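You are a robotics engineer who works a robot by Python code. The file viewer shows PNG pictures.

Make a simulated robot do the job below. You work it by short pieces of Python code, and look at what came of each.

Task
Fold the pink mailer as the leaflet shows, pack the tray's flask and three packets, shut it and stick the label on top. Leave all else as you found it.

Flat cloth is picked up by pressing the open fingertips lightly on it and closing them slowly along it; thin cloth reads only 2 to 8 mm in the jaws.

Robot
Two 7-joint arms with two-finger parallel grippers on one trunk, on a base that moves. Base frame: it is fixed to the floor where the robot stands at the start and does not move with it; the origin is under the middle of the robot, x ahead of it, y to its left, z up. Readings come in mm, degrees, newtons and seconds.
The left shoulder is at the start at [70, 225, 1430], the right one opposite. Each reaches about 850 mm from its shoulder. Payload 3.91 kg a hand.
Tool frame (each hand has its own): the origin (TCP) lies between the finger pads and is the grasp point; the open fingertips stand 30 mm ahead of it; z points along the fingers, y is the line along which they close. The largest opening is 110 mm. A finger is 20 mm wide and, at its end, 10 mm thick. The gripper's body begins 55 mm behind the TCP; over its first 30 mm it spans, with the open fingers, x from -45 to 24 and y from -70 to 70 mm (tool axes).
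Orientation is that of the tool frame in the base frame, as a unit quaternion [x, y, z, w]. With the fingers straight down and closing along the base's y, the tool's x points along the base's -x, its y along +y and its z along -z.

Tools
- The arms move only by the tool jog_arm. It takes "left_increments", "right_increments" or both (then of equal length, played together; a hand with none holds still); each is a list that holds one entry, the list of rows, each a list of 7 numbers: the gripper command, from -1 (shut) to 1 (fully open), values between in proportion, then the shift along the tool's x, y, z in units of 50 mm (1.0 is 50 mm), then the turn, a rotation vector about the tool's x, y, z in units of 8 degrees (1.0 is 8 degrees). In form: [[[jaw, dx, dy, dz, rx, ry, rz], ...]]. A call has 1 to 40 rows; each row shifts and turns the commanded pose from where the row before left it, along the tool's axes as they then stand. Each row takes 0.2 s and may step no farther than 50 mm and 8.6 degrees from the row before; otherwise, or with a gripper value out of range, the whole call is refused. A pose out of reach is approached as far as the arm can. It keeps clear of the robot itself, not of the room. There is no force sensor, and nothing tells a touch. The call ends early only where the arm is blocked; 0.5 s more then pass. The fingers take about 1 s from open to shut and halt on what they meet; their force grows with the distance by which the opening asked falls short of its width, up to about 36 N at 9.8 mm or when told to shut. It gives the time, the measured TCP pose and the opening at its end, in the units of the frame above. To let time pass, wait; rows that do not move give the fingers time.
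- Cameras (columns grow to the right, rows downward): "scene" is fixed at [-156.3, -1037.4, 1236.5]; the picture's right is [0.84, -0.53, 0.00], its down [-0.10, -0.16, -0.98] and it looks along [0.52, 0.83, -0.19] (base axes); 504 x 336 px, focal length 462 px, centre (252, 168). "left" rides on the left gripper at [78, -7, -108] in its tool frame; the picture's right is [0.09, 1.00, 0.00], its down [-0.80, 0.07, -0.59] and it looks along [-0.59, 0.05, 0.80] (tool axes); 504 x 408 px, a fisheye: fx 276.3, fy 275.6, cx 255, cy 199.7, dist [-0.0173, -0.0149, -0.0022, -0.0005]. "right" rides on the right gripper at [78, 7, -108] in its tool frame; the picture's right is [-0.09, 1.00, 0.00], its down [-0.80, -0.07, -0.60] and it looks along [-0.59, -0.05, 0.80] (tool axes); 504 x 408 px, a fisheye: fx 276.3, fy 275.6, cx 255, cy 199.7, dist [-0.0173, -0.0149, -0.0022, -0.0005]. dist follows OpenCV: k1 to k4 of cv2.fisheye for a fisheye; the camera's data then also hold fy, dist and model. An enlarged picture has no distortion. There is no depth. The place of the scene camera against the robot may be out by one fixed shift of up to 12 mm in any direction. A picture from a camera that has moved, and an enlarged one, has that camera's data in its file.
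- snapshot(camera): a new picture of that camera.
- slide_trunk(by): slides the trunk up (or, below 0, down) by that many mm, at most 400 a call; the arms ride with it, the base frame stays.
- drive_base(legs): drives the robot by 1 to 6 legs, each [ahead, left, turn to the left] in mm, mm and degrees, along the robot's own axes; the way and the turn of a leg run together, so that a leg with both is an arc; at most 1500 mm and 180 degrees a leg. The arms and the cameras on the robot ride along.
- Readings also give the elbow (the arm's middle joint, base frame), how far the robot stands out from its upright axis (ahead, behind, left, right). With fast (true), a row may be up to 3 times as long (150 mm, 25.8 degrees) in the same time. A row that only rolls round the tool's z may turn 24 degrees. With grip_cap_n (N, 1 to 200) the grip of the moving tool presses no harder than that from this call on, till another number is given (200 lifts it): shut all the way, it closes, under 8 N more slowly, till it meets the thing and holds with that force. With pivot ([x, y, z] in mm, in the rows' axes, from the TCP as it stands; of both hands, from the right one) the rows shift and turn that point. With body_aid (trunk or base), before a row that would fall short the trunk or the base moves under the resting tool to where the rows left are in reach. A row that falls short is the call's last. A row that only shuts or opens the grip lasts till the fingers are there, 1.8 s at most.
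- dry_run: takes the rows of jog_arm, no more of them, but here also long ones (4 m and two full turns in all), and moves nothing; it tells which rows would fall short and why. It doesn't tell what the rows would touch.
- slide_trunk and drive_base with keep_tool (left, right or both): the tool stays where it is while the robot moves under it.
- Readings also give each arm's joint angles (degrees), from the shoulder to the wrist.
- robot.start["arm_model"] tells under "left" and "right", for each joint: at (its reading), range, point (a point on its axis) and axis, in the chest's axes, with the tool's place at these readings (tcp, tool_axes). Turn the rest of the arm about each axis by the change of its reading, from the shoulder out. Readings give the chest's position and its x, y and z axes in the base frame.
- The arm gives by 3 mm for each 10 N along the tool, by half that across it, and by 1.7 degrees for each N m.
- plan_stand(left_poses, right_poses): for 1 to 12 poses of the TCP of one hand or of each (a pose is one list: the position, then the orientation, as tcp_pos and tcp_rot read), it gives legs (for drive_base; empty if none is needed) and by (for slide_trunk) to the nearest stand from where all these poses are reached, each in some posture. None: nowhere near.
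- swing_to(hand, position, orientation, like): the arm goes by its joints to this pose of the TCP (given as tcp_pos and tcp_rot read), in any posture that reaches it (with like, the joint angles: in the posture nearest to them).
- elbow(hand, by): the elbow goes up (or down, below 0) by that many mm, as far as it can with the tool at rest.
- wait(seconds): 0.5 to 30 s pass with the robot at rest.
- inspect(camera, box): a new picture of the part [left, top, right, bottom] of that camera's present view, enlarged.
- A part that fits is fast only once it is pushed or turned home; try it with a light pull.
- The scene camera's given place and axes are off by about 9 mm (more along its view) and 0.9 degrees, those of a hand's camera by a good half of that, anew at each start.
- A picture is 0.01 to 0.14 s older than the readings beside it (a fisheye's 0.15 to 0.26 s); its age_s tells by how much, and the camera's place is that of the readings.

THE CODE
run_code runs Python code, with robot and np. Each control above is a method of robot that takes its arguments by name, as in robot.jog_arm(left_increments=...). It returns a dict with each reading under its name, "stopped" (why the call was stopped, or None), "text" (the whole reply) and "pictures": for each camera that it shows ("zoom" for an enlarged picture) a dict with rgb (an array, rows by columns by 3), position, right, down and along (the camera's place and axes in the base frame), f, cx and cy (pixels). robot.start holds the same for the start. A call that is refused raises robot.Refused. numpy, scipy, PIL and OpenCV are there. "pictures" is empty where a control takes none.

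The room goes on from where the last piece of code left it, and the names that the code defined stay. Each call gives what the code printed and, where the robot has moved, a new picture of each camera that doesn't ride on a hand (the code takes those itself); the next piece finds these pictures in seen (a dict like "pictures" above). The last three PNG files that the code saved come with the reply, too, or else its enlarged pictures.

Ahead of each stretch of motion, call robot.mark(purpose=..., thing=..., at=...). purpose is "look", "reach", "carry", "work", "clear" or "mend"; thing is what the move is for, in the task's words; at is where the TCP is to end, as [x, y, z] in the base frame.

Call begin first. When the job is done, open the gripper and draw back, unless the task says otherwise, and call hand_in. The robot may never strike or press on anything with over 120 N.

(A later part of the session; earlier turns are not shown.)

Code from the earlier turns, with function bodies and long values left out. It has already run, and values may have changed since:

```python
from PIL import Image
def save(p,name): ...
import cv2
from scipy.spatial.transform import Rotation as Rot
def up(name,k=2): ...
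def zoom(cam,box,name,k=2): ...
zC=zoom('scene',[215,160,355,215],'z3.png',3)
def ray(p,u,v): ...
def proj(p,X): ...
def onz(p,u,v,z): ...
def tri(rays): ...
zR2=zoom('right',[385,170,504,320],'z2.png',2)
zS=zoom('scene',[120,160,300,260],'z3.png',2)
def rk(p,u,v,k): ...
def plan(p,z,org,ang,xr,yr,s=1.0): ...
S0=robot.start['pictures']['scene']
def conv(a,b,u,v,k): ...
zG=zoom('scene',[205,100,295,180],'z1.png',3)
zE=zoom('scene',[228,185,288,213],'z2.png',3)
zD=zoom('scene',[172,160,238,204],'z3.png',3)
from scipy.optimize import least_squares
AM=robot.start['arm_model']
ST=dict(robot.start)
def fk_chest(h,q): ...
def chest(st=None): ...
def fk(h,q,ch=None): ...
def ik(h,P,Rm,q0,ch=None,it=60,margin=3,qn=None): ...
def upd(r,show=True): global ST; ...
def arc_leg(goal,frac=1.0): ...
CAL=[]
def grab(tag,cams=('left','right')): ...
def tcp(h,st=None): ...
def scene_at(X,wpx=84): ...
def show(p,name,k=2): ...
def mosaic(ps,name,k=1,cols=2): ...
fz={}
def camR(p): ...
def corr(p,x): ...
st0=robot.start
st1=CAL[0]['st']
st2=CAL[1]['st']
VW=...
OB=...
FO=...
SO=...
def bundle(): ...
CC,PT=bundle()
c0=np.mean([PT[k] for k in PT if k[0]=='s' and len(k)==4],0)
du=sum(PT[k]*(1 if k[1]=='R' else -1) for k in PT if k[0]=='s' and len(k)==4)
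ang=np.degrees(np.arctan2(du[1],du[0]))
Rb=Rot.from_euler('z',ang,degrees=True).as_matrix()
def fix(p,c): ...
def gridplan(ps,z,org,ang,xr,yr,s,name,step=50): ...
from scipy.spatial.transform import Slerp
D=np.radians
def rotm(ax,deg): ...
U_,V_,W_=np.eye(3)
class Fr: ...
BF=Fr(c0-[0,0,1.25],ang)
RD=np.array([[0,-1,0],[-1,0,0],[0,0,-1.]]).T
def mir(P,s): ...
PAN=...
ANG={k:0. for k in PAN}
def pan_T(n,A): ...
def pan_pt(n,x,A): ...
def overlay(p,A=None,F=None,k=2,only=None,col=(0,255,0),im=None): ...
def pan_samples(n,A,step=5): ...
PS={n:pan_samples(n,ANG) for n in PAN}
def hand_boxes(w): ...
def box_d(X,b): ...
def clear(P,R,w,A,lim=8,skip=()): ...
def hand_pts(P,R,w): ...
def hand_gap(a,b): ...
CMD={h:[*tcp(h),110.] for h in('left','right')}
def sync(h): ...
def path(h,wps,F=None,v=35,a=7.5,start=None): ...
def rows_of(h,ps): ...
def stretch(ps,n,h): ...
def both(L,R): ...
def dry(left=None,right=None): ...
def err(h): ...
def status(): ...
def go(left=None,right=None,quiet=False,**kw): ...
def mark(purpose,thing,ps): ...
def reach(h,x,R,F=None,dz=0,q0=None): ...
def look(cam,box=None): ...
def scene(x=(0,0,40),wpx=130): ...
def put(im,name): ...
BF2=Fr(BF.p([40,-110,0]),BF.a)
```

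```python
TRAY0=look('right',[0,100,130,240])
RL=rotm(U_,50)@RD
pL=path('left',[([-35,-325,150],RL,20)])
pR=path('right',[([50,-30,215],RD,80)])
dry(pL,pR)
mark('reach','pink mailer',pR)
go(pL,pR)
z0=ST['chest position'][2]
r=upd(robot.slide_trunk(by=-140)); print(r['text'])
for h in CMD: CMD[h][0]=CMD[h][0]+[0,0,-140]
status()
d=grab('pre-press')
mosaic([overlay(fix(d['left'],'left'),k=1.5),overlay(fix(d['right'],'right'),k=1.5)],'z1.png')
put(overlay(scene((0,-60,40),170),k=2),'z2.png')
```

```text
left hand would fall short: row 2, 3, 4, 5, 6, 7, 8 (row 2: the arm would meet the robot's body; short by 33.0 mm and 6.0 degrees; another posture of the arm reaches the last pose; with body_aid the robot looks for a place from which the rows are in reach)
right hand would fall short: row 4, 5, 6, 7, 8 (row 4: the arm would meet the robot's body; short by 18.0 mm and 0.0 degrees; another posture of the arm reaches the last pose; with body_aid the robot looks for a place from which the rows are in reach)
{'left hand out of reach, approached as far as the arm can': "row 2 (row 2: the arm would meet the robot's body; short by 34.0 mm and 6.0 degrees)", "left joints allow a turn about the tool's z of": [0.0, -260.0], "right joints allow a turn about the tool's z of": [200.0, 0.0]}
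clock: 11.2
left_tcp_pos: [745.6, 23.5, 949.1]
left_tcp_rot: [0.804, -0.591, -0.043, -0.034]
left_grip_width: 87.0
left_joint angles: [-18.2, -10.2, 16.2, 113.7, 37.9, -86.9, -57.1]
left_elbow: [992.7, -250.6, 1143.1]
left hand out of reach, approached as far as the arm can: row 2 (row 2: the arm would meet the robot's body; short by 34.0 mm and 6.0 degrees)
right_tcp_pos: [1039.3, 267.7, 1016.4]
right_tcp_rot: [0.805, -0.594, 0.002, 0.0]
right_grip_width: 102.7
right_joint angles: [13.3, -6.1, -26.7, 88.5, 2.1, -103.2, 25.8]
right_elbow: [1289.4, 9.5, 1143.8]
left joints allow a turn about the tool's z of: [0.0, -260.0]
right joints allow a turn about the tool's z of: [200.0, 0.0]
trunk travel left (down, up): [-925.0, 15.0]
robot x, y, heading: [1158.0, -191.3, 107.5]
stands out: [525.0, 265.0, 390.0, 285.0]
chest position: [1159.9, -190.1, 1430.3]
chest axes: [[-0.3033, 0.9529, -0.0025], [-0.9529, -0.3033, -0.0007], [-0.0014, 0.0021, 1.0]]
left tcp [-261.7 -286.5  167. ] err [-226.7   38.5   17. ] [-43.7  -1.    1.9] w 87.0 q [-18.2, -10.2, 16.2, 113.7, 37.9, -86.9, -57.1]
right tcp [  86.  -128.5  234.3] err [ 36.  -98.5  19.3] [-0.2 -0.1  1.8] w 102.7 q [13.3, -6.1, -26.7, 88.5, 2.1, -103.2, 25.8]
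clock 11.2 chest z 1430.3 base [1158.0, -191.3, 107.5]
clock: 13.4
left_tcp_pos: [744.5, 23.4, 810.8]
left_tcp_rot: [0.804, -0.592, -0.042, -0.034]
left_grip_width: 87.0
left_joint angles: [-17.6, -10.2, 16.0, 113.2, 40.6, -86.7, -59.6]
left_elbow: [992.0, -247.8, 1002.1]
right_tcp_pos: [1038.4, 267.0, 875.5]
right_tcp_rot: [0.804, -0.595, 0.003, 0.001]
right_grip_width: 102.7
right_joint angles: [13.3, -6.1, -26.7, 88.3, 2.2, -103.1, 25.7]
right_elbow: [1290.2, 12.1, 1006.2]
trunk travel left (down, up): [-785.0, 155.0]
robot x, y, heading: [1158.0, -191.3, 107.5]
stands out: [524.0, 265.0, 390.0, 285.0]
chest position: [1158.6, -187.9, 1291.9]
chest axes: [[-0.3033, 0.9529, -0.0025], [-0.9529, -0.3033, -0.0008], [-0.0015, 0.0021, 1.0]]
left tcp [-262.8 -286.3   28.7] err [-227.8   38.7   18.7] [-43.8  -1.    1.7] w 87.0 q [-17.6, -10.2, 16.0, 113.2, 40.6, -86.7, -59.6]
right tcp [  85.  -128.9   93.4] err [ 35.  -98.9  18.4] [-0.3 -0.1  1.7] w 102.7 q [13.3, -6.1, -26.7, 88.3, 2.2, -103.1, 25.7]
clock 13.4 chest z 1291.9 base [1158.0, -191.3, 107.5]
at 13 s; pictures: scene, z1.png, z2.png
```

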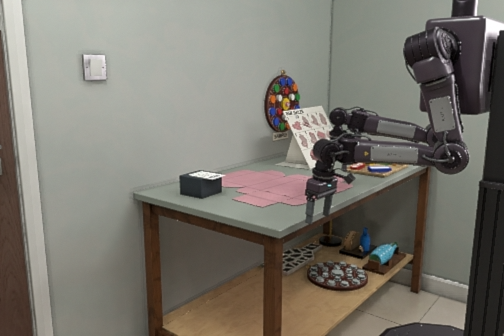

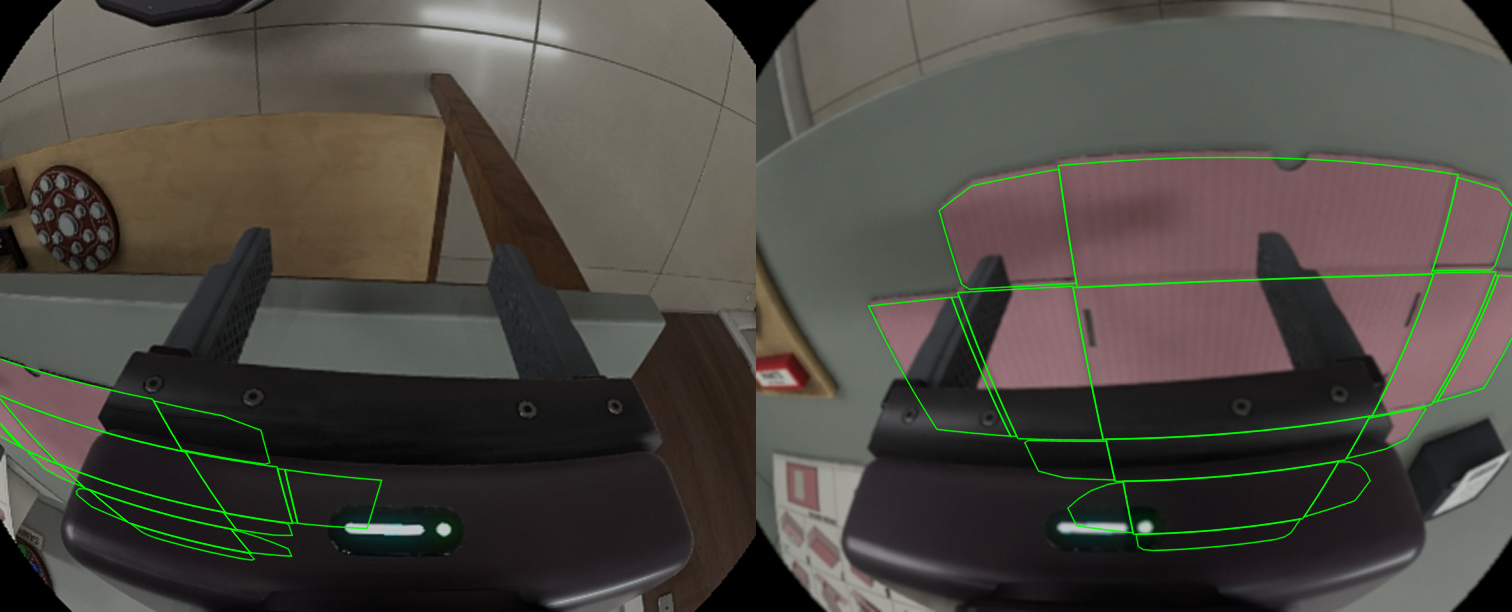

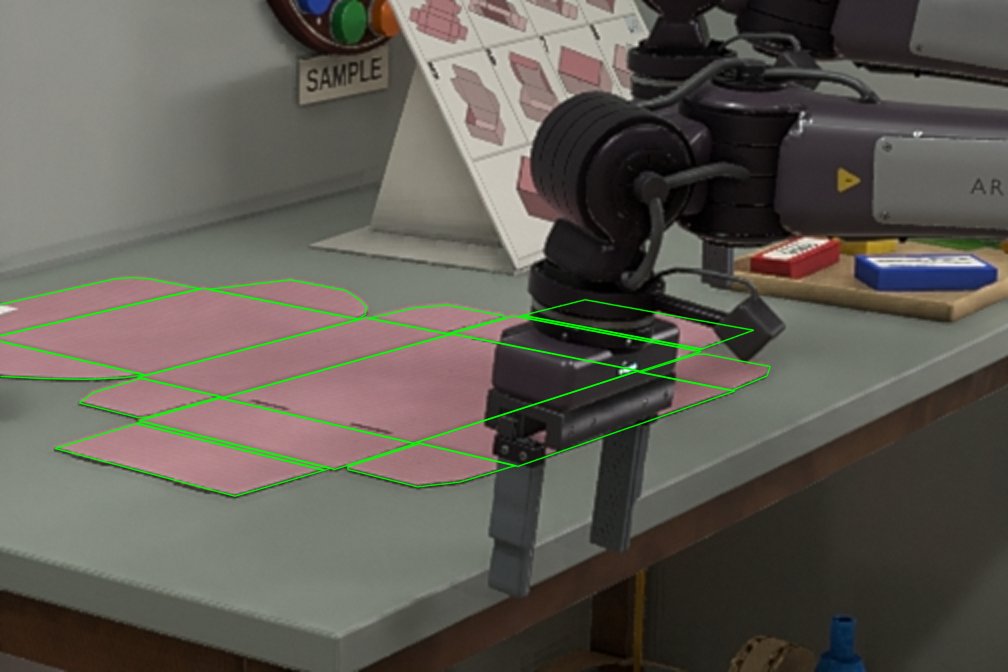

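```python
class Short(Exception): pass
def dry(left=None,right=None,show=True):
    left,right=both(left,right); d={h:p for h,p in(('left',left),('right',right)) if p}
    n=len(next(iter(d.values())))
    if n>40:
        idx=np.round(np.linspace(0,n-1,40)).astype(int); d={h:[p[i] for i in idx] for h,p in d.items()}
    r=robot.dry_run(**{h+'_increments':[rows_of(h,p)] for h,p in d.items()})
    ok='short' not in r['text']
    if show or not ok: print(r['text'])
    return ok
def go(left=None,right=None,quiet=False,**kw):
    if not dry(left,right,False): raise Short('dry run')
    left,right=both(left,right); d={h:p for h,p in(('left',left),('right',right)) if p}; n=len(next(iter(d.values())))
    for i in range(0,n,40):
        r=upd(robot.jog_arm(**{h+'_increments':[rows_of(h,p[i:i+40])] for h,p in d.items()},**kw))
        for h,p in d.items(): CMD[h]=list(p[i:i+40][-1])
        extra={k:v for k,v in r.items() if k not in robot.start and k not in('pictures','text') and 'allow a turn' not in k}
        if r.get('stopped') or any('reach' in k or 'short' in k for k in extra):
            print(r['text']); status(); raise Short('stopped')
        if extra: print(extra)
    if not quiet: status()
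    return r
for h in CMD: sync(h); CMD[h][2]=ST[h+'_grip_width']
d=CAL[-1]; d['zR_a']=robot.inspect(camera='right',box=[60,80,260,280])['pictures']['zoom']; d['zR_b']=robot.inspect(camera='right',box=[300,80,500,280])['pictures']['zoom']
robot.mark(purpose='reach',thing='pink mailer',at=[float(x) for x in BF.p([50,-10,32])])
r=upd(robot.elbow(hand='right',by=45)); print(r['text']); 
print(BF.i(ST['right_elbow']).round()); status()
```

```text
clock: 13.8
left_tcp_pos: [744.5, 23.7, 810.4]
left_tcp_rot: [0.804, -0.592, -0.041, -0.034]
left_grip_width: 87.0
left_joint angles: [-17.6, -10.2, 16.0, 113.1, 40.6, -86.6, -59.6]
left_elbow: [992.0, -247.8, 1002.1]
right_tcp_pos: [1038.4, 267.1, 875.1]
right_tcp_rot: [0.805, -0.594, 0.004, 0.001]
right_grip_width: 102.7
right_joint angles: [13.3, -6.1, -26.7, 88.3, 2.2, -103.0, 25.7]
right_elbow: [1290.2, 12.1, 1006.2]
right hand out of reach, approached as far as the arm can: row 1
trunk travel left (down, up): [-785.0, 155.0]
robot x, y, heading: [1158.0, -191.3, 107.5]
stands out: [525.0, 265.0, 390.0, 284.0]
chest position: [1158.5, -187.8, 1291.8]
chest axes: [[-0.3033, 0.9529, -0.0026], [-0.9529, -0.3033, -0.0008], [-0.0016, 0.0023, 1.0]]
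[ 261. -441.  224.]
left tcp [-262.7 -286.    28.3] err [ 0.1  0.3 -0.4] [-0.1 -0.1 -0. ] w 87.0 q [-17.6, -10.2, 16.0, 113.1, 40.6, -86.6, -59.6]
right tcp [  85.  -128.8   93. ] err [ 0.   0.1 -0.4] [-0.1 -0.1  0.2] w 102.7 q [13.3, -6.1, -26.7, 88.3, 2.2, -103.0, 25.7]
clock 13.8 chest z 1291.8 base [1158.0, -191.3, 107.5]
at 14 s; pictures: scene, 054_zoom.png, 055_zoom.png
```

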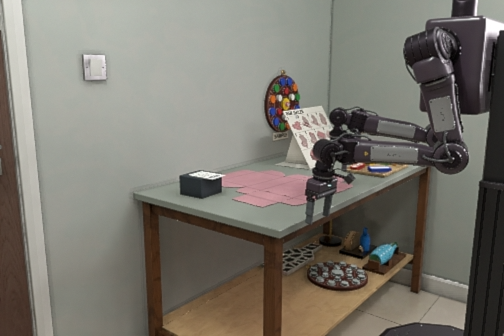

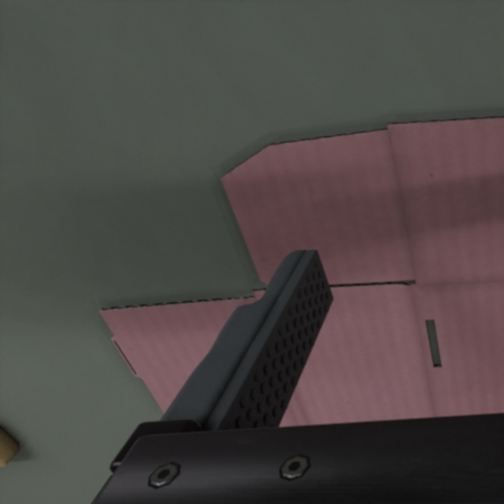

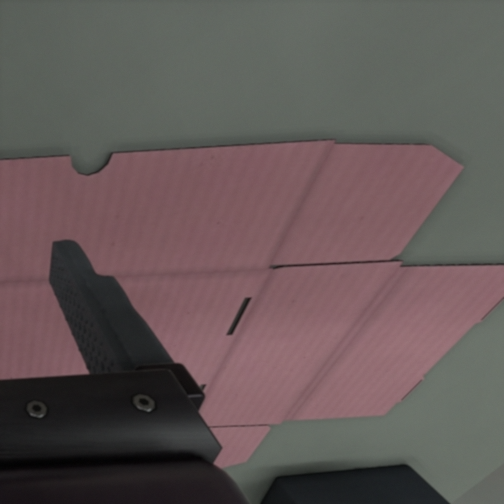

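```python
def swivel(h,pts):
    s,e,w=pts[1],pts[3],pts[4]; n=(w-s)/np.linalg.norm(w-s); dn=-W_+n*n[2]; dn/=np.linalg.norm(dn)
    o=np.cross(n,dn)*(1 if h=='left' else -1); return np.degrees(np.arctan2((e-s)@o,(e-s)@dn))
def iks(h,P,Rm,sw,q0=None,ch=None):
    lo,hi=np.array(AM[h]['range']).T; ch=ch or chest()
    def f(q):
        p,R,pts,_=fk(h,q,ch); return np.r_[P-p,200*Rot.from_matrix(Rm@R.T).as_rotvec(),0.05*(swivel(h,pts)-sw)]
    q0=np.clip(q0 if q0 is not None else ST[h+'_joint angles'],lo+3.1,hi-3.1)
    s=least_squares(f,q0,bounds=(lo+3,hi-3)); return s.x,float(np.linalg.norm(s.fun[:6]))
for h in CMD:
    p,R,pts,_=fk(h,ST[h+'_joint angles']); print(h,'swivel',swivel(h,pts).round(),BF.i(pts).round().tolist())
for sw in(0,15,30,45):
    for h,x,R,F in(('right',[50,-10,70],RD,BF),('right',[50,-10,31],RD,BF2),('left',[-35,-325,15],RL,BF),('left',[-152,112,31],RD,BF2)):
        q,e=iks(h,*F.pose(x,R),sw); print(sw,h,q.round(),round(e,1),BF.i(fk(h,q)[2][3]).round())
```

```text
left swivel -8.0 [[-76.0, -539.0, 510.0], [-146.0, -542.0, 510.0], [-129.0, -568.0, 425.0], [-95.0, -611.0, 222.0], [-196.0, -344.0, 218.0], [-262.0, -308.0, 218.0], [-262.0, -302.0, 163.0]]
right swivel 1.0 [[234.0, -527.0, 510.0], [304.0, -524.0, 510.0], [294.0, -504.0, 423.0], [260.0, -440.0, 224.0], [120.0, -195.0, 269.0], [86.0, -130.0, 285.0], [86.0, -130.0, 230.0]]
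0 right [ 39. -16. -18.  45.  -1. -87.  27.] 0.0 [ 209. -331.  299.]
0 right [ 14.  -6. -25.  78.   0. -93.  28.] 0.0 [ 259. -439.  225.]
0 left [  2.  38. -93. 108.  74. -37.  26.] 0.0 [-315. -541.  262.]
0 left [ 35.  -3.  -5.  49.  -0. -84.   4.] 0.0 [-134. -354.  276.]
15 right [ 54. -11. -25.  26. -54. -73.  79.] 0.0 [ 227. -280.  352.]
15 right [ 16.  -9. -32.  73.  42. -92.  -7.] 0.0 [ 245. -428.  231.]
15 left [  14.   37. -108.  107.   81.  -43.   30.] 0.0 [-313. -495.  264.]
15 left [ 45.   5. -14.  35. -52. -73.  55.] 0.0 [-175. -316.  314.]
30 right [ 63. -13. -38.  13. -61. -57.  89.] 0.0 [ 214. -262.  391.]
30 right [ 16.  -9. -32.  73.  42. -92.  -7.] 0.0 [ 245. -428.  231.]
30 left [  14.   37. -108.  107.   81.  -43.   30.] 0.1 [-313. -495.  264.]
30 left [ 53.   7. -29.  26. -62. -59.  69.] 0.0 [-182. -293.  345.]
45 right [ 65. -14. -42.   9. -62. -53.  90.] 0.1 [ 207. -260.  402.]
45 right [ 16.  -9. -32.  73.  42. -92.  -7.] 0.0 [ 245. -428.  231.]
45 left [  14.   37. -108.  107.   81.  -43.   30.] 0.1 [-313. -495.  264.]
45 left [ 59.   6. -45.  20. -66. -45.  78.] 0.0 [-176. -278.  369.]
at 14 s; pictures: none, as the robot has not moved
```

```python
def probe(h,wps,F=None,**k):
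    ps=path(h,wps,F,**k)
    if len(ps)>40: idx=np.round(np.linspace(0,len(ps)-1,40)).astype(int); ps=[ps[i] for i in idx]
    t=robot.dry_run(**{h+'_increments':[rows_of(h,ps)]})['text']
    import re
    m=re.search(r'row (\d+)',t)
    return 'ok' if 'short' not in t else ('fails at %s: %s'%((F or BF).i(ps[int(m.group(1))-1][0]).round(),t[t.find('('):][:110]))
for tilt in(0,10,20,30):
    R=rotm(V_,tilt)@RD
    for v in(-10,-120):
        print('R',tilt,v,probe('right',[([95,v,60],R,80),([-100,v,60],R,80)],v=12))
for tilt in(0,10,20,30):
    R=rotm(V_,-tilt)@RD
    for v in(0,-110):
        print('L',tilt,v,probe('left',[([-263,-300,70],RD,80),([-220,v,70],R,80,40),([150,v,60],R,80)],v=14))
for yaw in(0,20,40,60):
    R=rotm(W_,-yaw)@rotm(U_,50)@RD
    print('Lfront',yaw,probe('left',[([-220,-300,50],R,80),([50,-280,10],R,80)],v=14))
```

```text
R 0 -10 fails at [ 89. -86.  81.]: (row 4: the arm would meet the robot's body; short by 10.0 mm and 0.0 degrees; no clear posture reaches the la
R 0 -120 fails at [  61. -120.   60.]: (row 6: the arm would meet the robot's body; short by 5.0 mm and 0.0 degrees; no clear posture reaches the las
R 10 -10 fails at [  87. -107.   87.]: (row 2: the arm would meet the robot's body; short by 3.0 mm and 0.0 degrees; no clear posture reaches the las
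R 10 -120 fails at [  92. -123.   71.]: (row 2: the arm would meet the robot's body; short by 9.0 mm and 3.0 degrees; the last pose is in reach with t
R 20 -10 fails at [  87. -107.   87.]: (row 2: the arm would meet the robot's body; short by 8.0 mm and 1.0 degrees; the last pose is in reach with t
R 20 -120 fails at [  88. -126.   82.]: (row 1: the arm would meet the robot's body; short by 5.0 mm and 3.0 degrees; another posture of the arm reach
R 30 -10 fails at [  87. -107.   87.]: (row 2: the arm would meet the robot's body; short by 11.0 mm and 3.0 degrees; the last pose is in reach with 
R 30 -120 fails at [  89. -125.   80.]: (row 2: the arm would meet the robot's body; short by 7.0 mm and 6.0 degrees; another posture of the arm reach
L 0 0 fails at [-247. -188.   70.]: (row 7: the arm would meet the robot's body; short by 15.0 mm and 0.0 degrees; no clear posture reaches the la
L 0 -110 fails at [-246. -224.   70.]: (row 6: the arm would meet the robot's body; short by 18.0 mm and 0.0 degrees; the last pose is in reach with 
L 10 0 fails at [-42.   0.  65.]: (row 25: the arm would meet the robot's body; short by 14.0 mm and 0.0 degrees; the last pose is in reach with
L 10 -110 fails at [-110. -110.   67.]: (row 17: the arm would meet the robot's body; short by 12.0 mm and 0.0 degrees; the last pose is in reach with
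L 20 0 fails at [-69.   0.  66.]: (row 23: the arm would meet the robot's body; short by 9.0 mm and 0.0 degrees; the last pose is in reach with 
L 20 -110 fails at [ -56. -110.   66.]: (row 21: the arm would meet the robot's body; short by 15.0 mm and 0.0 degrees; the last pose is in reach with
L 30 0 fails at [-69.   0.  66.]: (row 23: the arm would meet the robot's body; short by 7.0 mm and 0.0 degrees; another posture of the arm reac
L 30 -110 fails at [ -83. -110.   66.]: (row 19: the arm would meet the robot's body; short by 14.0 mm and 0.0 degrees; the last pose is in reach with
Lfront 0 fails at [-256. -289.   32.]: (row 1: the arm would meet the robot's body; short by 8.0 mm and 7.0 degrees; another posture of the arm reach
Lfront 20 fails at [-257. -288.   32.]: (row 1: the arm would meet the robot's body; short by 7.0 mm and 7.0 degrees; another posture of the arm reach
Lfront 40 fails at [-257. -288.   31.]: (row 1: the arm would meet the robot's body; short by 6.0 mm and 7.0 degrees; another posture of the arm reach
Lfront 60 fails at [-259. -288.   31.]: (row 1: the arm would meet the robot's body; short by 5.0 mm and 7.0 degrees; another posture of the arm reach
at 14 s; pictures: scene
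```

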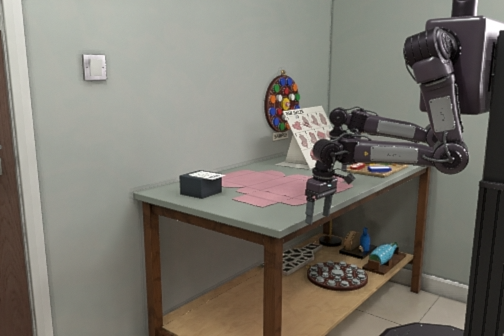

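```python
gridplan([fix(robot.inspect(camera='right',box=[0,100,130,300])['pictures']['zoom'],'right')],BF.o[2],BF.o,BF.a,(200,800),(-300,250),1.6,'z1.png')
gridplan([TRAY0],BF.o[2]+10,BF.o,BF.a,(200,800),(-300,250),1.6,'z2.png')
def ikj(h,P,Rm,j5,q0=None,ch=None):
    lo,hi=np.array(AM[h]['range']).T; ch=ch or chest()
    def f(q):
        p,R,pts,_=fk(h,q,ch); return np.r_[P-p,200*Rot.from_matrix(Rm@R.T).as_rotvec(),0.05*(q[4]-j5)]
    q0=np.array(q0 if q0 is not None else [15,0,(15 if h=='left' else -15)*0-15,80,j5,-80,40],float)
    s=least_squares(f,np.clip(q0,lo+3.1,hi-3.1),bounds=(lo+3,hi-3)); return s.x,float(np.linalg.norm(s.fun[:6]))
BF2=Fr(BF.p([75,-110,0]),BF.a+2)
RRf=rotm(W_,35)@rotm(U_,60)@RD
for j5 in(0,-30,-55):
    for h,x,R,F in(('left',[-55,0,70],RD,BF),('left',[-55,0,31],RD,BF2),('right',[75,-190,5],RRf,BF2),('right',[75,-80,70],RRf,BF2),('right',[152,112,31],RD,BF2),('right',[122,20,60],RD,BF2)):
        q,e=ikj(h,*F.pose(x,R),j5); print(j5,h,x,q.round(),round(e,1),(BF.i(fk(h,q)[2][3])-[79,0,0]).round())
```

```text
0 left [-55, 0, 70] [ 35.  -7. -10.  55.  -0. -91.   9.] 0.0 [-193. -355.  276.]
0 left [-55, 0, 31] [ 14.  -6. -23.  77.  -0. -92.  23.] 0.0 [-188. -448.  226.]
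0 right [75, -190, 5] [-39.  27. -25. 108.   0.  -2.   3.] 0.0 [ 361. -675.  288.]
0 right [75, -80, 70] [-17.  38. -34. 112.  -0. -17.  22.] 0.0 [ 404. -573.  273.]
0 right [152, 112, 31] [ 33.  -3.  -5.  53.  -0. -86.   7.] 0.0 [ 198. -346.  269.]
0 right [122, 20, 60] [ 14.  -3. -11.  83.   0. -97.  12.] 0.0 [ 203. -435.  223.]
-30 left [-55, 0, 70] [ 37.  -5.  -7.  52. -30. -89.  36.] 0.0 [-206. -344.  284.]
-30 left [-55, 0, 31] [ 16.  -6. -17.  74. -30. -92.  48.] 0.0 [-190. -439.  230.]
-30 right [75, -190, 5] [-46.  -2.  -0. 107. -30.  -6. -18.] 0.0 [ 224. -725.  286.]
-30 right [75, -80, 70] [-30.   2.  -2. 111. -30. -22.  -5.] 0.0 [ 239. -657.  240.]
-30 right [152, 112, 31] [ 36.   0.  -5.  49. -30. -83.  34.] 0.0 [ 217. -333.  277.]
-30 right [122, 20, 60] [ 15.  -5.  -3.  82. -30. -98.  35.] 0.0 [ 194. -429.  226.]
-55 left [-55, 0, 70] [ 44.  -1. -10.  42. -55. -83.  60.] 0.0 [-223. -319.  309.]
-55 left [-55, 0, 31] [ 21.  -6. -14.  69. -55. -91.  70.] 0.0 [-193. -418.  238.]
-55 right [75, -190, 5] [-43. -20.  15. 105. -47. -13. -30.] 0.0 [ 135. -709.  291.]
-55 right [75, -80, 70] [-29. -20.  13. 110. -45. -29. -20.] 0.0 [ 132. -647.  252.]
-55 right [152, 112, 31] [ 44.   5. -14.  38. -55. -74.  61.] 0.0 [ 238. -302.  307.]
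-55 right [122, 20, 60] [ 18.  -7.   3.  77. -55. -99.  54.] 0.0 [ 187. -412.  233.]
at 14 s; pictures: z1.png, z2.png
```

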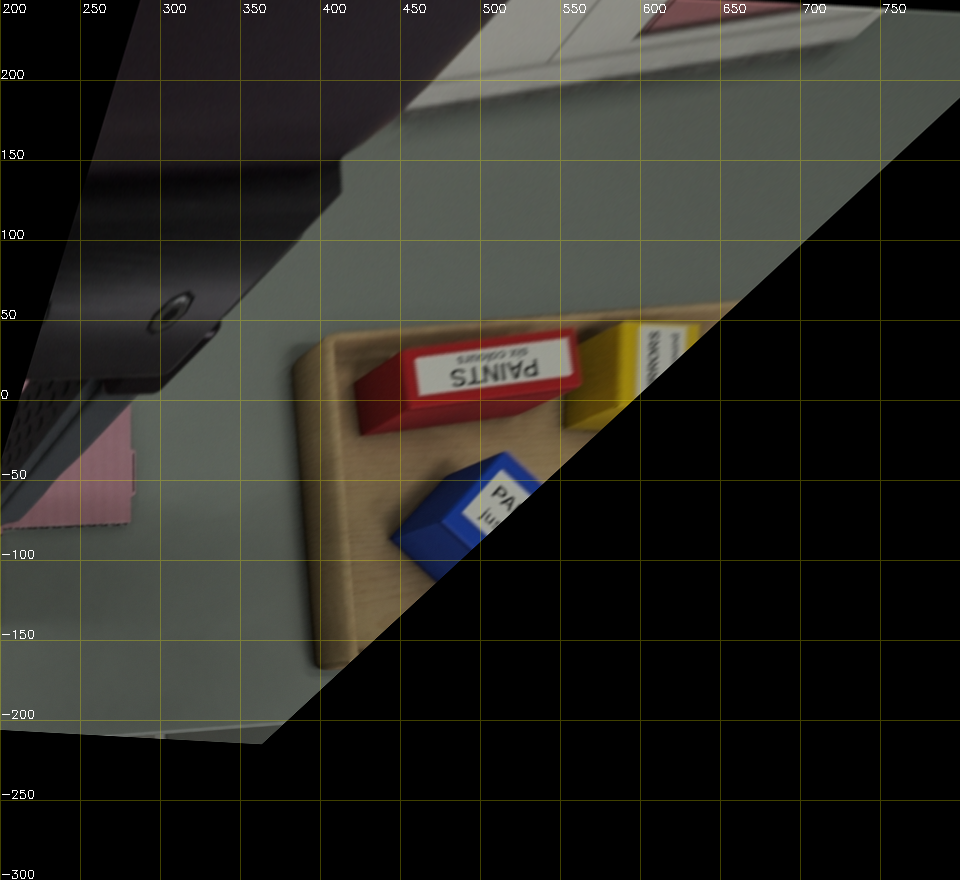

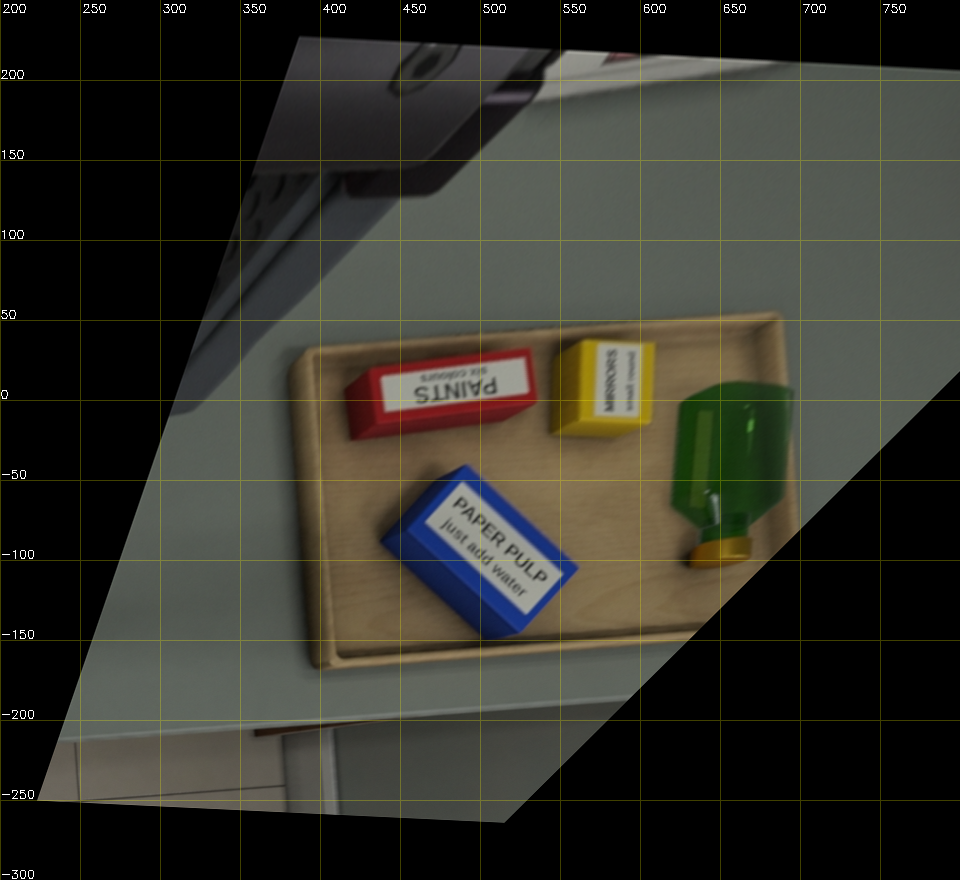

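```python
d=CAL[-1]
d['zR_a']=robot.inspect(camera='right',box=[60,80,260,280])['pictures']['zoom']; d['zR_b']=robot.inspect(camera='right',box=[300,80,500,280])['pictures']['zoom']
d['zL']=robot.inspect(camera='left',box=[0,215,90,325])['pictures']['zoom']
show(d['zR_a'],'z1.png'); show(d['zR_b'],'z2.png'); show(d['zL'],'z3.png')
for v in('zR_a','zR_b','zL'):
    p=fix(d[v],'left' if v=='zL' else 'right')
    print(v,{k:tuple(((proj(p,X)+.5)*2-.5).round().astype(int).tolist()) for k,X in PT.items() if (np.abs(proj(p,X)-252)<252).all()})
```

```text
zR_a {'sRF0': (857, 657), 'sRF1': (872, 749), 'sRB0': (893, 875), 'sRB1': (905, 941), 'inRf': (192, 636), 'inRb': (415, 986), 'fwR': (772, 267), 'earFR': (436, 371)}
zR_b {'sLF0': (500, 611), 'sLF1': (461, 682), 'sLB0': (414, 781), 'sLB1': (381, 833), 'inLb': (774, 840), 'fwL': (674, 296), 'earFL': (934, 350), 'nR': (142, 326), 'nL': (227, 321), 'earBL': (496, 933), 'lidHL': (315, 961)}
zL {'sRF0': (258, 468), 'sRF1': (350, 516), 'sRB0': (468, 585), 'sRB1': (532, 621), 'inRb': (58, 610), 'nR': (432, 288), 'nL': (534, 296), 'leaf': (165, 693), 'leafB': (548, 805), 'lidHR': (695, 710)}
at 14 s; pictures: z1.png, z2.png, z3.png
```

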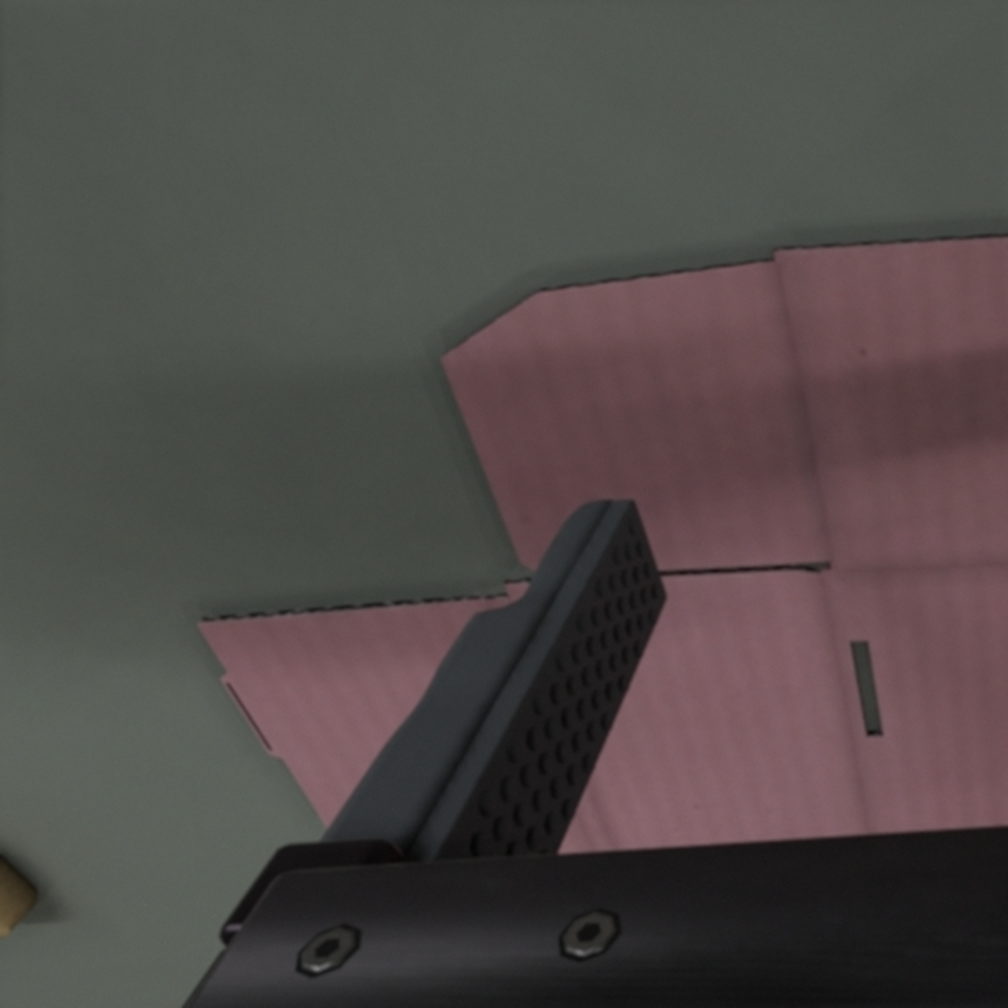

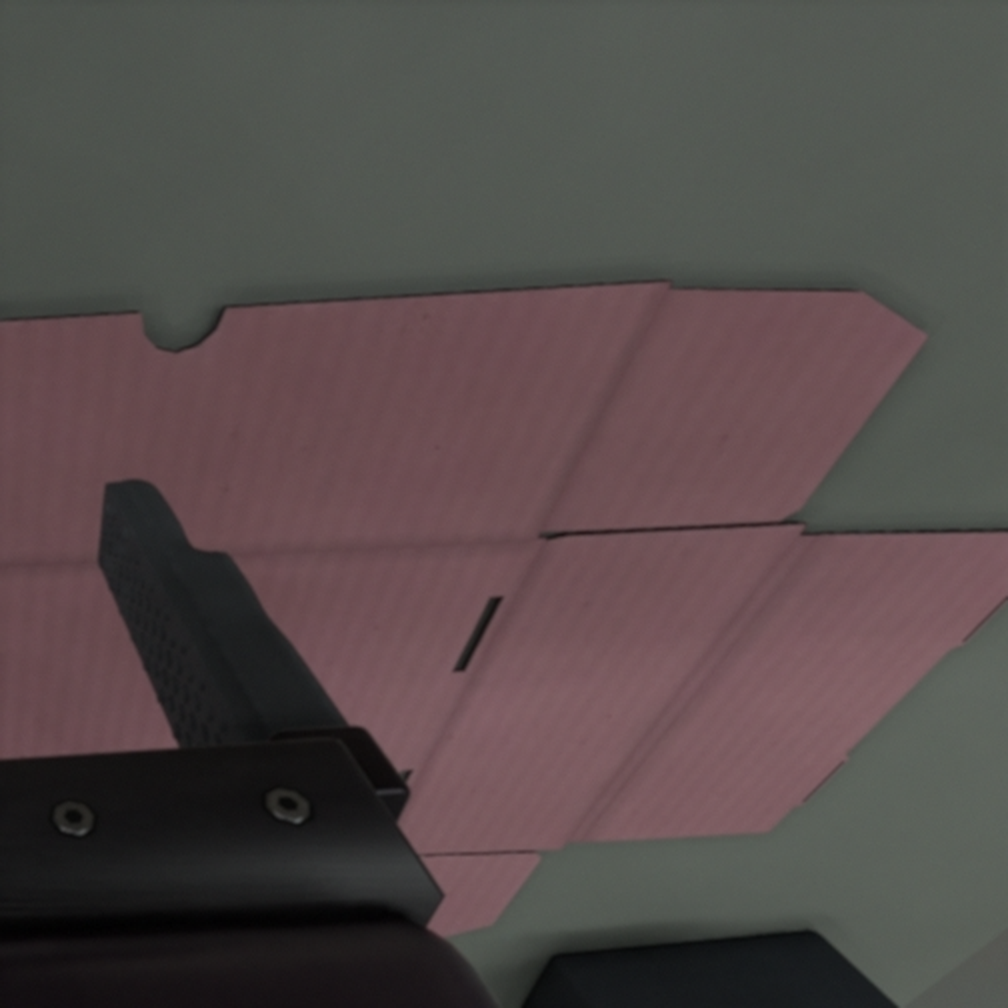

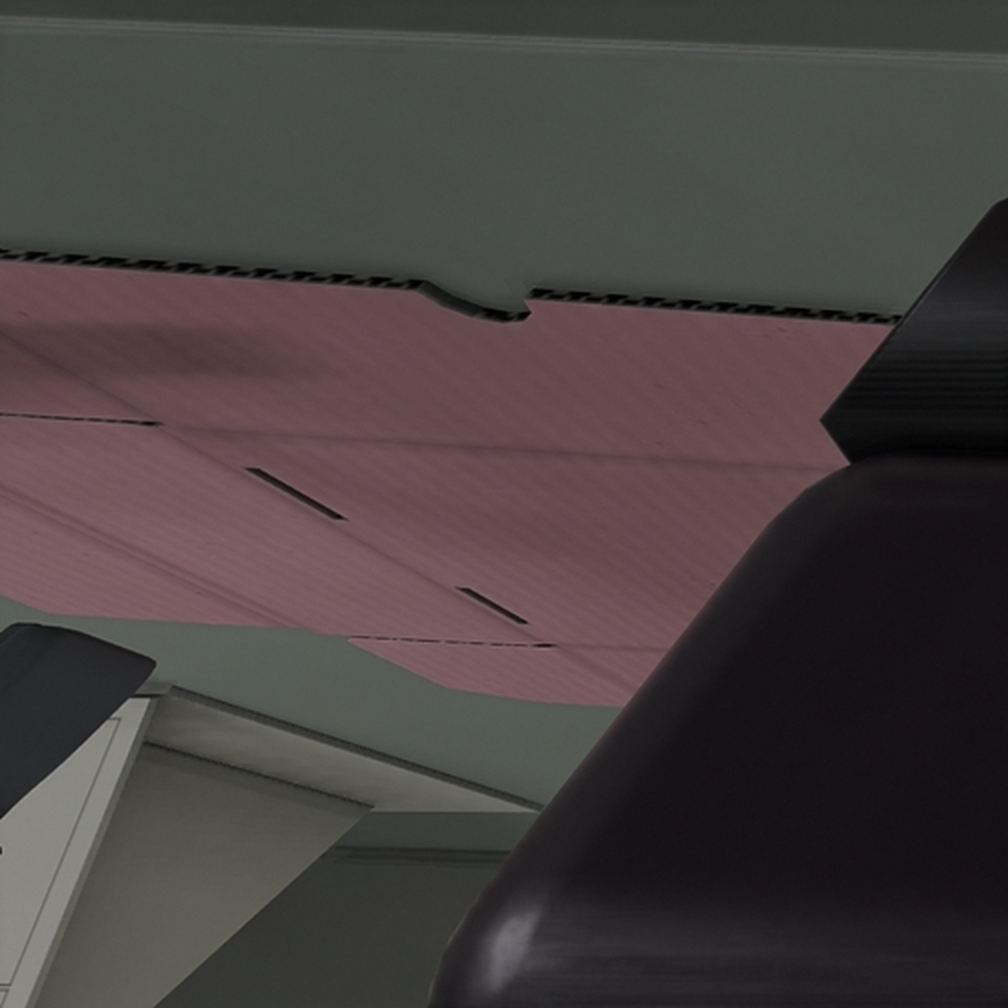

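```python
d=CAL[-1]
VW.update({'Ra3':(d['zR_a'],'right',2,'r3'),'Rb3':(d['zR_b'],'right',2,'r3'),'L3':(d['zL'],'left',2,'l3')})
for v,o in {'Ra3':{'sRF0':(859,642),'sRF1':(875,736),'inRf':(198,622),'fwR':(774,250),'earFR':(442,358)},
 'Rb3':{'sLF0':(497,597),'sLF1':(459,671),'inLb':(769,831),'fwL':(670,283),'earFL':(928,336),'nR':(140,314),'nL':(226,308),'earBL':(493,925)},
 'L3':{'sRF0':(252,468),'sRF1':(342,519),'sRB0':(462,588),'sRB1':(523,623),'inRb':(48,613),'nR':(419,289),'nL':(526,299)}}.items():
    for n,uv in o.items(): OB[n][v]=uv
CCold=dict(CC); CC,PT=bundle()
c0=np.mean([PT[k] for k in PT if k[0]=='s' and len(k)==4],0); du=sum(PT[k]*(1 if k[1]=='R' else -1) for k in PT if k[0]=='s' and len(k)==4); ang=np.degrees(np.arctan2(du[1],du[0])); print(c0,ang)
BF=Fr(c0-[0,0,1.25],ang)
for k in PT: print(k,BF.i(PT[k]).round(1))
for v,(p,c,k,n) in VW.items():
    e=[((proj(fix(p,c),PT[m])+.5)*k-.5-OB[m][v]) for m in OB if v in OB[m]]; print(v,np.mean(e,0).round(1),np.std(e,0).round(1))
```

```text
rms 0.6991048601151751 max 6.030272494850507
[[ 0.86  0.02 -4.45  0.67 -0.14  0.45]
 [ 2.84 -5.71 -8.97  0.09  0.13  0.15]
 [-9.22 -1.56  4.13 -0.9  -0.16 -0.26]] [-0.16  0.81 -0.41]
[922.45634722 368.6036367  782.93705524] 15.329855835351854
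sRF0 [119.4 -57.8   1.2]
sRF1 [119.5 -25.5   1.1]
sRB0 [119.5  25.9   1.4]
sRB1 [119.4  57.4   1.5]
sLF0 [-119.2  -57.3    0.9]
sLF1 [-119.1  -25.7    1. ]
sLB0 [-120.4   25.1    1.8]
sLB1 [-119.    58.     1.1]
inRf [ 2.845e+02 -7.260e+01  1.000e-01]
inRb [284.3  73.    1.3]
inLf [-284.5  -73.5    0.8]
inLb [-285.1   72.9    0.7]
fwR [ 1.235e+02 -1.553e+02 -1.000e-01]
fwL [-121.2 -155.5    1.2]
earFR [ 197.2 -137.6    0.8]
earFL [-196.5 -137.9    1.3]
nR [  11.6 -155.5    0.4]
nL [ -10.5 -155.5    0.7]
labFL [-332.3  123.1   72.8]
labFR [-256.3  134.1   72.6]
labBR [-272.8  246.2   74. ]
leaf [322.  163.6   3.2]
leafB [290.2 350.4   1.4]
earBL [-197.8  137.7    0.8]
lidHL [-118.8  156.6    1.5]
lidHR [114.7 155.2   2.3]
lidTL [-117.5  305.     1. ]
zR2 [-4.2  0.3] [1.3 0.9]
c0 [3.1 1. ] [1.2 1.2]
Ra [ 1.5 -0.5] [0.4 0.5]
Rb [ 0.  -1.6] [1.2 1. ]
La [-3.3 -0.6] [1.1 0.7]
zC [-0.6  0.2] [3.  0.6]
zD [-0.1  0.2] [0.3 0.3]
zE [ 0.2 -0.3] [0.3 0.2]
Ra3 [-2.2 11.7] [0.9 1. ]
Rb3 [1.7 9.6] [0.8 1.6]
L3 [ 4.2 -1.5] [0.6 0.5]
at 14 s; pictures: none, as the robot has not moved
```

```python
BF2=Fr(BF.p([60,-100,0]),BF.a+3)
def to(F,x,R): return BF.i(F.p(x)),BF.R.T@F.R@R
for tilt in(0,12,20):
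    Rh=rotm(U_,tilt)@RD
    for via in([-280,-270,90],[-300,-200,100]):
        print('L',tilt,via,probe('left',[([-275,-290,75],RD,80),(via,Rh,80),([-170,-60,80],Rh,70),([-55,10,50],Rh,70),([-55,10,29],Rh,70),(*to(BF2,[-55,10,29],Rh),70)],v=25))
for yaw,tilt in((35,60),(25,55),(45,60)):
    RRf=rotm(W_,yaw)@rotm(U_,tilt)@RD
    for via in([200,-200,110],[220,-150,110]):
        print('R',yaw,tilt,probe('right',[([130,-140,100],RD,80),(via,rotm(W_,yaw/2)@rotm(U_,tilt/2)@RD,50),(*to(BF2,[100,-205,50],RRf),10),(*to(BF2,[90,-170,0],RRf),10),(*to(BF2,[90,-70,70],RRf),10)],v=25))
```

```text
L 0 [-280, -270, 90] fails at [-269. -249.   89.]: (row 5: the arm would meet the robot's body; short by 12.0 mm and 0.0 degrees; the last pose is in reach with 
L 0 [-300, -200, 100] fails at [-284. -183.   98.]: (row 7: the arm would meet the robot's body; short by 22.0 mm and 0.0 degrees; the last pose is in reach with 
L 12 [-280, -270, 90] fails at [ -7. -72.  29.]: (row 25: the arm would meet the other arm; short by 13.0 mm and 0.0 degrees; the last pose is in reach with th
L 12 [-300, -200, 100] fails at [ -7. -72.  29.]: (row 25: the arm would meet the other arm; short by 15.0 mm and 0.0 degrees; the last pose is in reach with th
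L 20 [-280, -270, 90] fails at [-280. -270.   90.]: (row 5: the arm would meet the robot's body; short by 4.0 mm and 3.0 degrees; the last pose is in reach with t
L 20 [-300, -200, 100] fails at [-267. -165.   95.]: (row 8: the arm would meet the robot's body; short by 12.0 mm and 0.0 degrees; the last pose is in reach with 
R 35 60 ok
R 35 60 ok
R 25 55 ok
R 25 55 ok
R 45 60 ok
R 45 60 ok
at 14 s; pictures: scene
```

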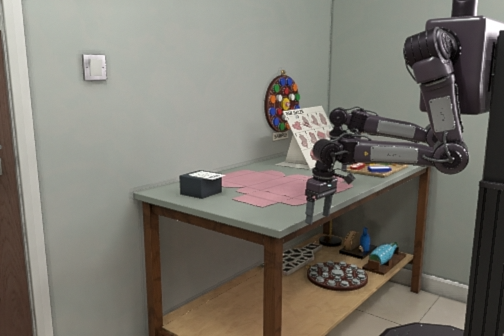

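```python
RH=rotm(U_,12)@RD; RRf=rotm(W_,35)@rotm(U_,60)@RD
pL=path('left',[([-275,-290,75],RD,80),([-280,-270,90],RH,80),([-170,-60,80],RH,70),([-55,10,50],RH,70)],v=30)
pR=path('right',[([130,-140,100],RD,80),([200,-200,110],rotm(W_,17)@rotm(U_,30)@RD,50),(*to(BF2,[110,-215,45],RRf),10)],v=25)
mark('reach','pink mailer',pL)
go(pL,pR)
d=grab('over floor')
mosaic([overlay(fix(d['left'],'left'),k=1.5),overlay(fix(d['right'],'right'),k=1.5)],'z1.png')
```

```text
left tcp [-54.5  10.1  48.8] err [ 0.5  0.1 -1.2] [-0.1  0.3  0.1] w 69.9 q [28.7, -10.6, -10.6, 59.5, 29.5, -76.2, -17.6]
right tcp [ 181.1 -308.1   43.8] err [ 0.   0.9 -1.2] [0.2 0.2 0.1] w 10.2 q [-48.3, 28.5, -16.0, 117.5, -6.0, -2.8, 3.3]
clock 18.7 chest z 1289.8 base [1158.0, -191.3, 107.5]
at 19 s; pictures: scene, z1.png
```

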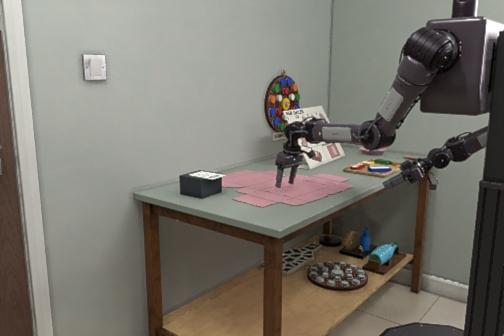

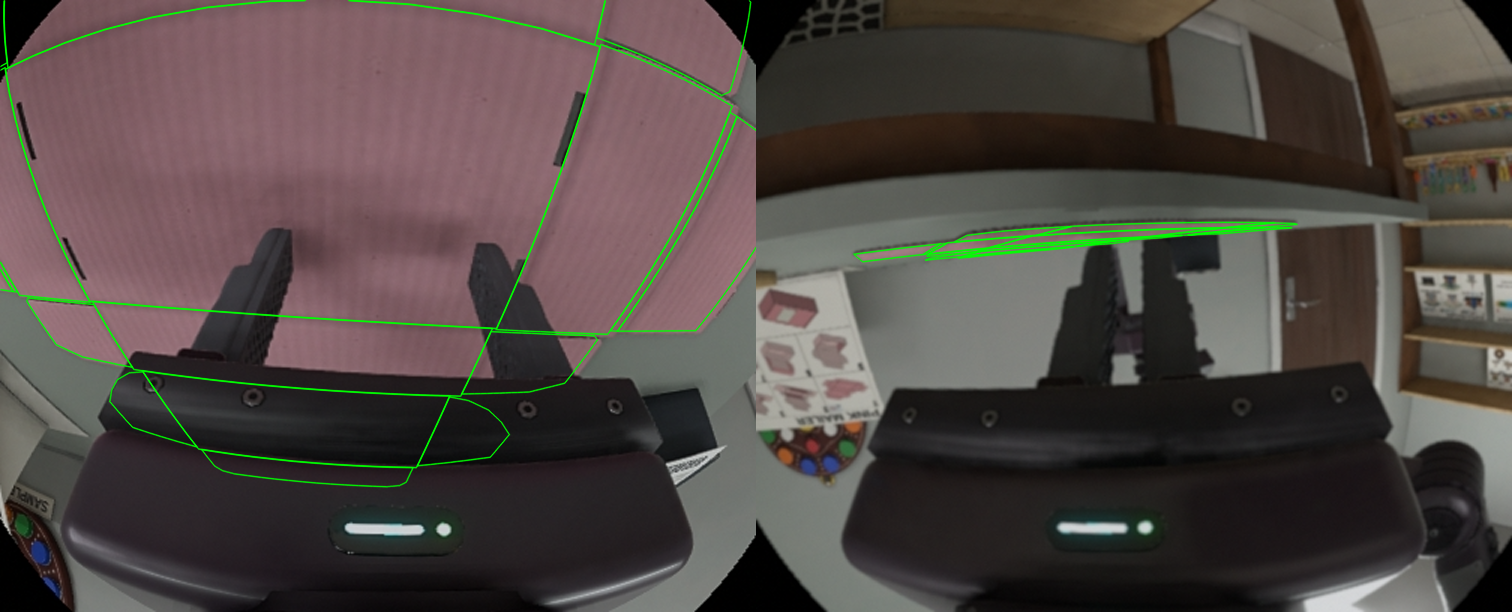

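```python
d=CAL[-1]
d['zL_a']=look('left',[0,50,110,230]); d['zL_b']=look('left',[310,20,470,240])
raw=lambda c,b: robot.inspect(camera=c,box=b)['pictures']['zoom']
d['zL_a']=raw('left',[0,50,110,230]); d['zL_b']=raw('left',[310,20,470,240])
show(d['zL_a'],'z1.png'); show(d['zL_b'],'z2.png')
for v in('zL_a','zL_b'):
    p=fix(d[v],'left')
    print(v,{k:tuple(((proj(p,X)+.5)*2-.5).round().astype(int).tolist()) for k,X in PT.items() if (np.abs(proj(p,X)-252)<252).all()})
```

```text
zL_a {'sRF0': (273, 581), 'sRF1': (381, 713), 'sRB0': (491, 849), 'sRB1': (538, 907), 'inRb': (177, 907)}
zL_b {'sLF0': (330, 410), 'sLF1': (251, 589), 'sLB0': (171, 785), 'sLB1': (126, 871), 'inLb': (644, 936)}
at 19 s; pictures: z1.png, z2.png
```

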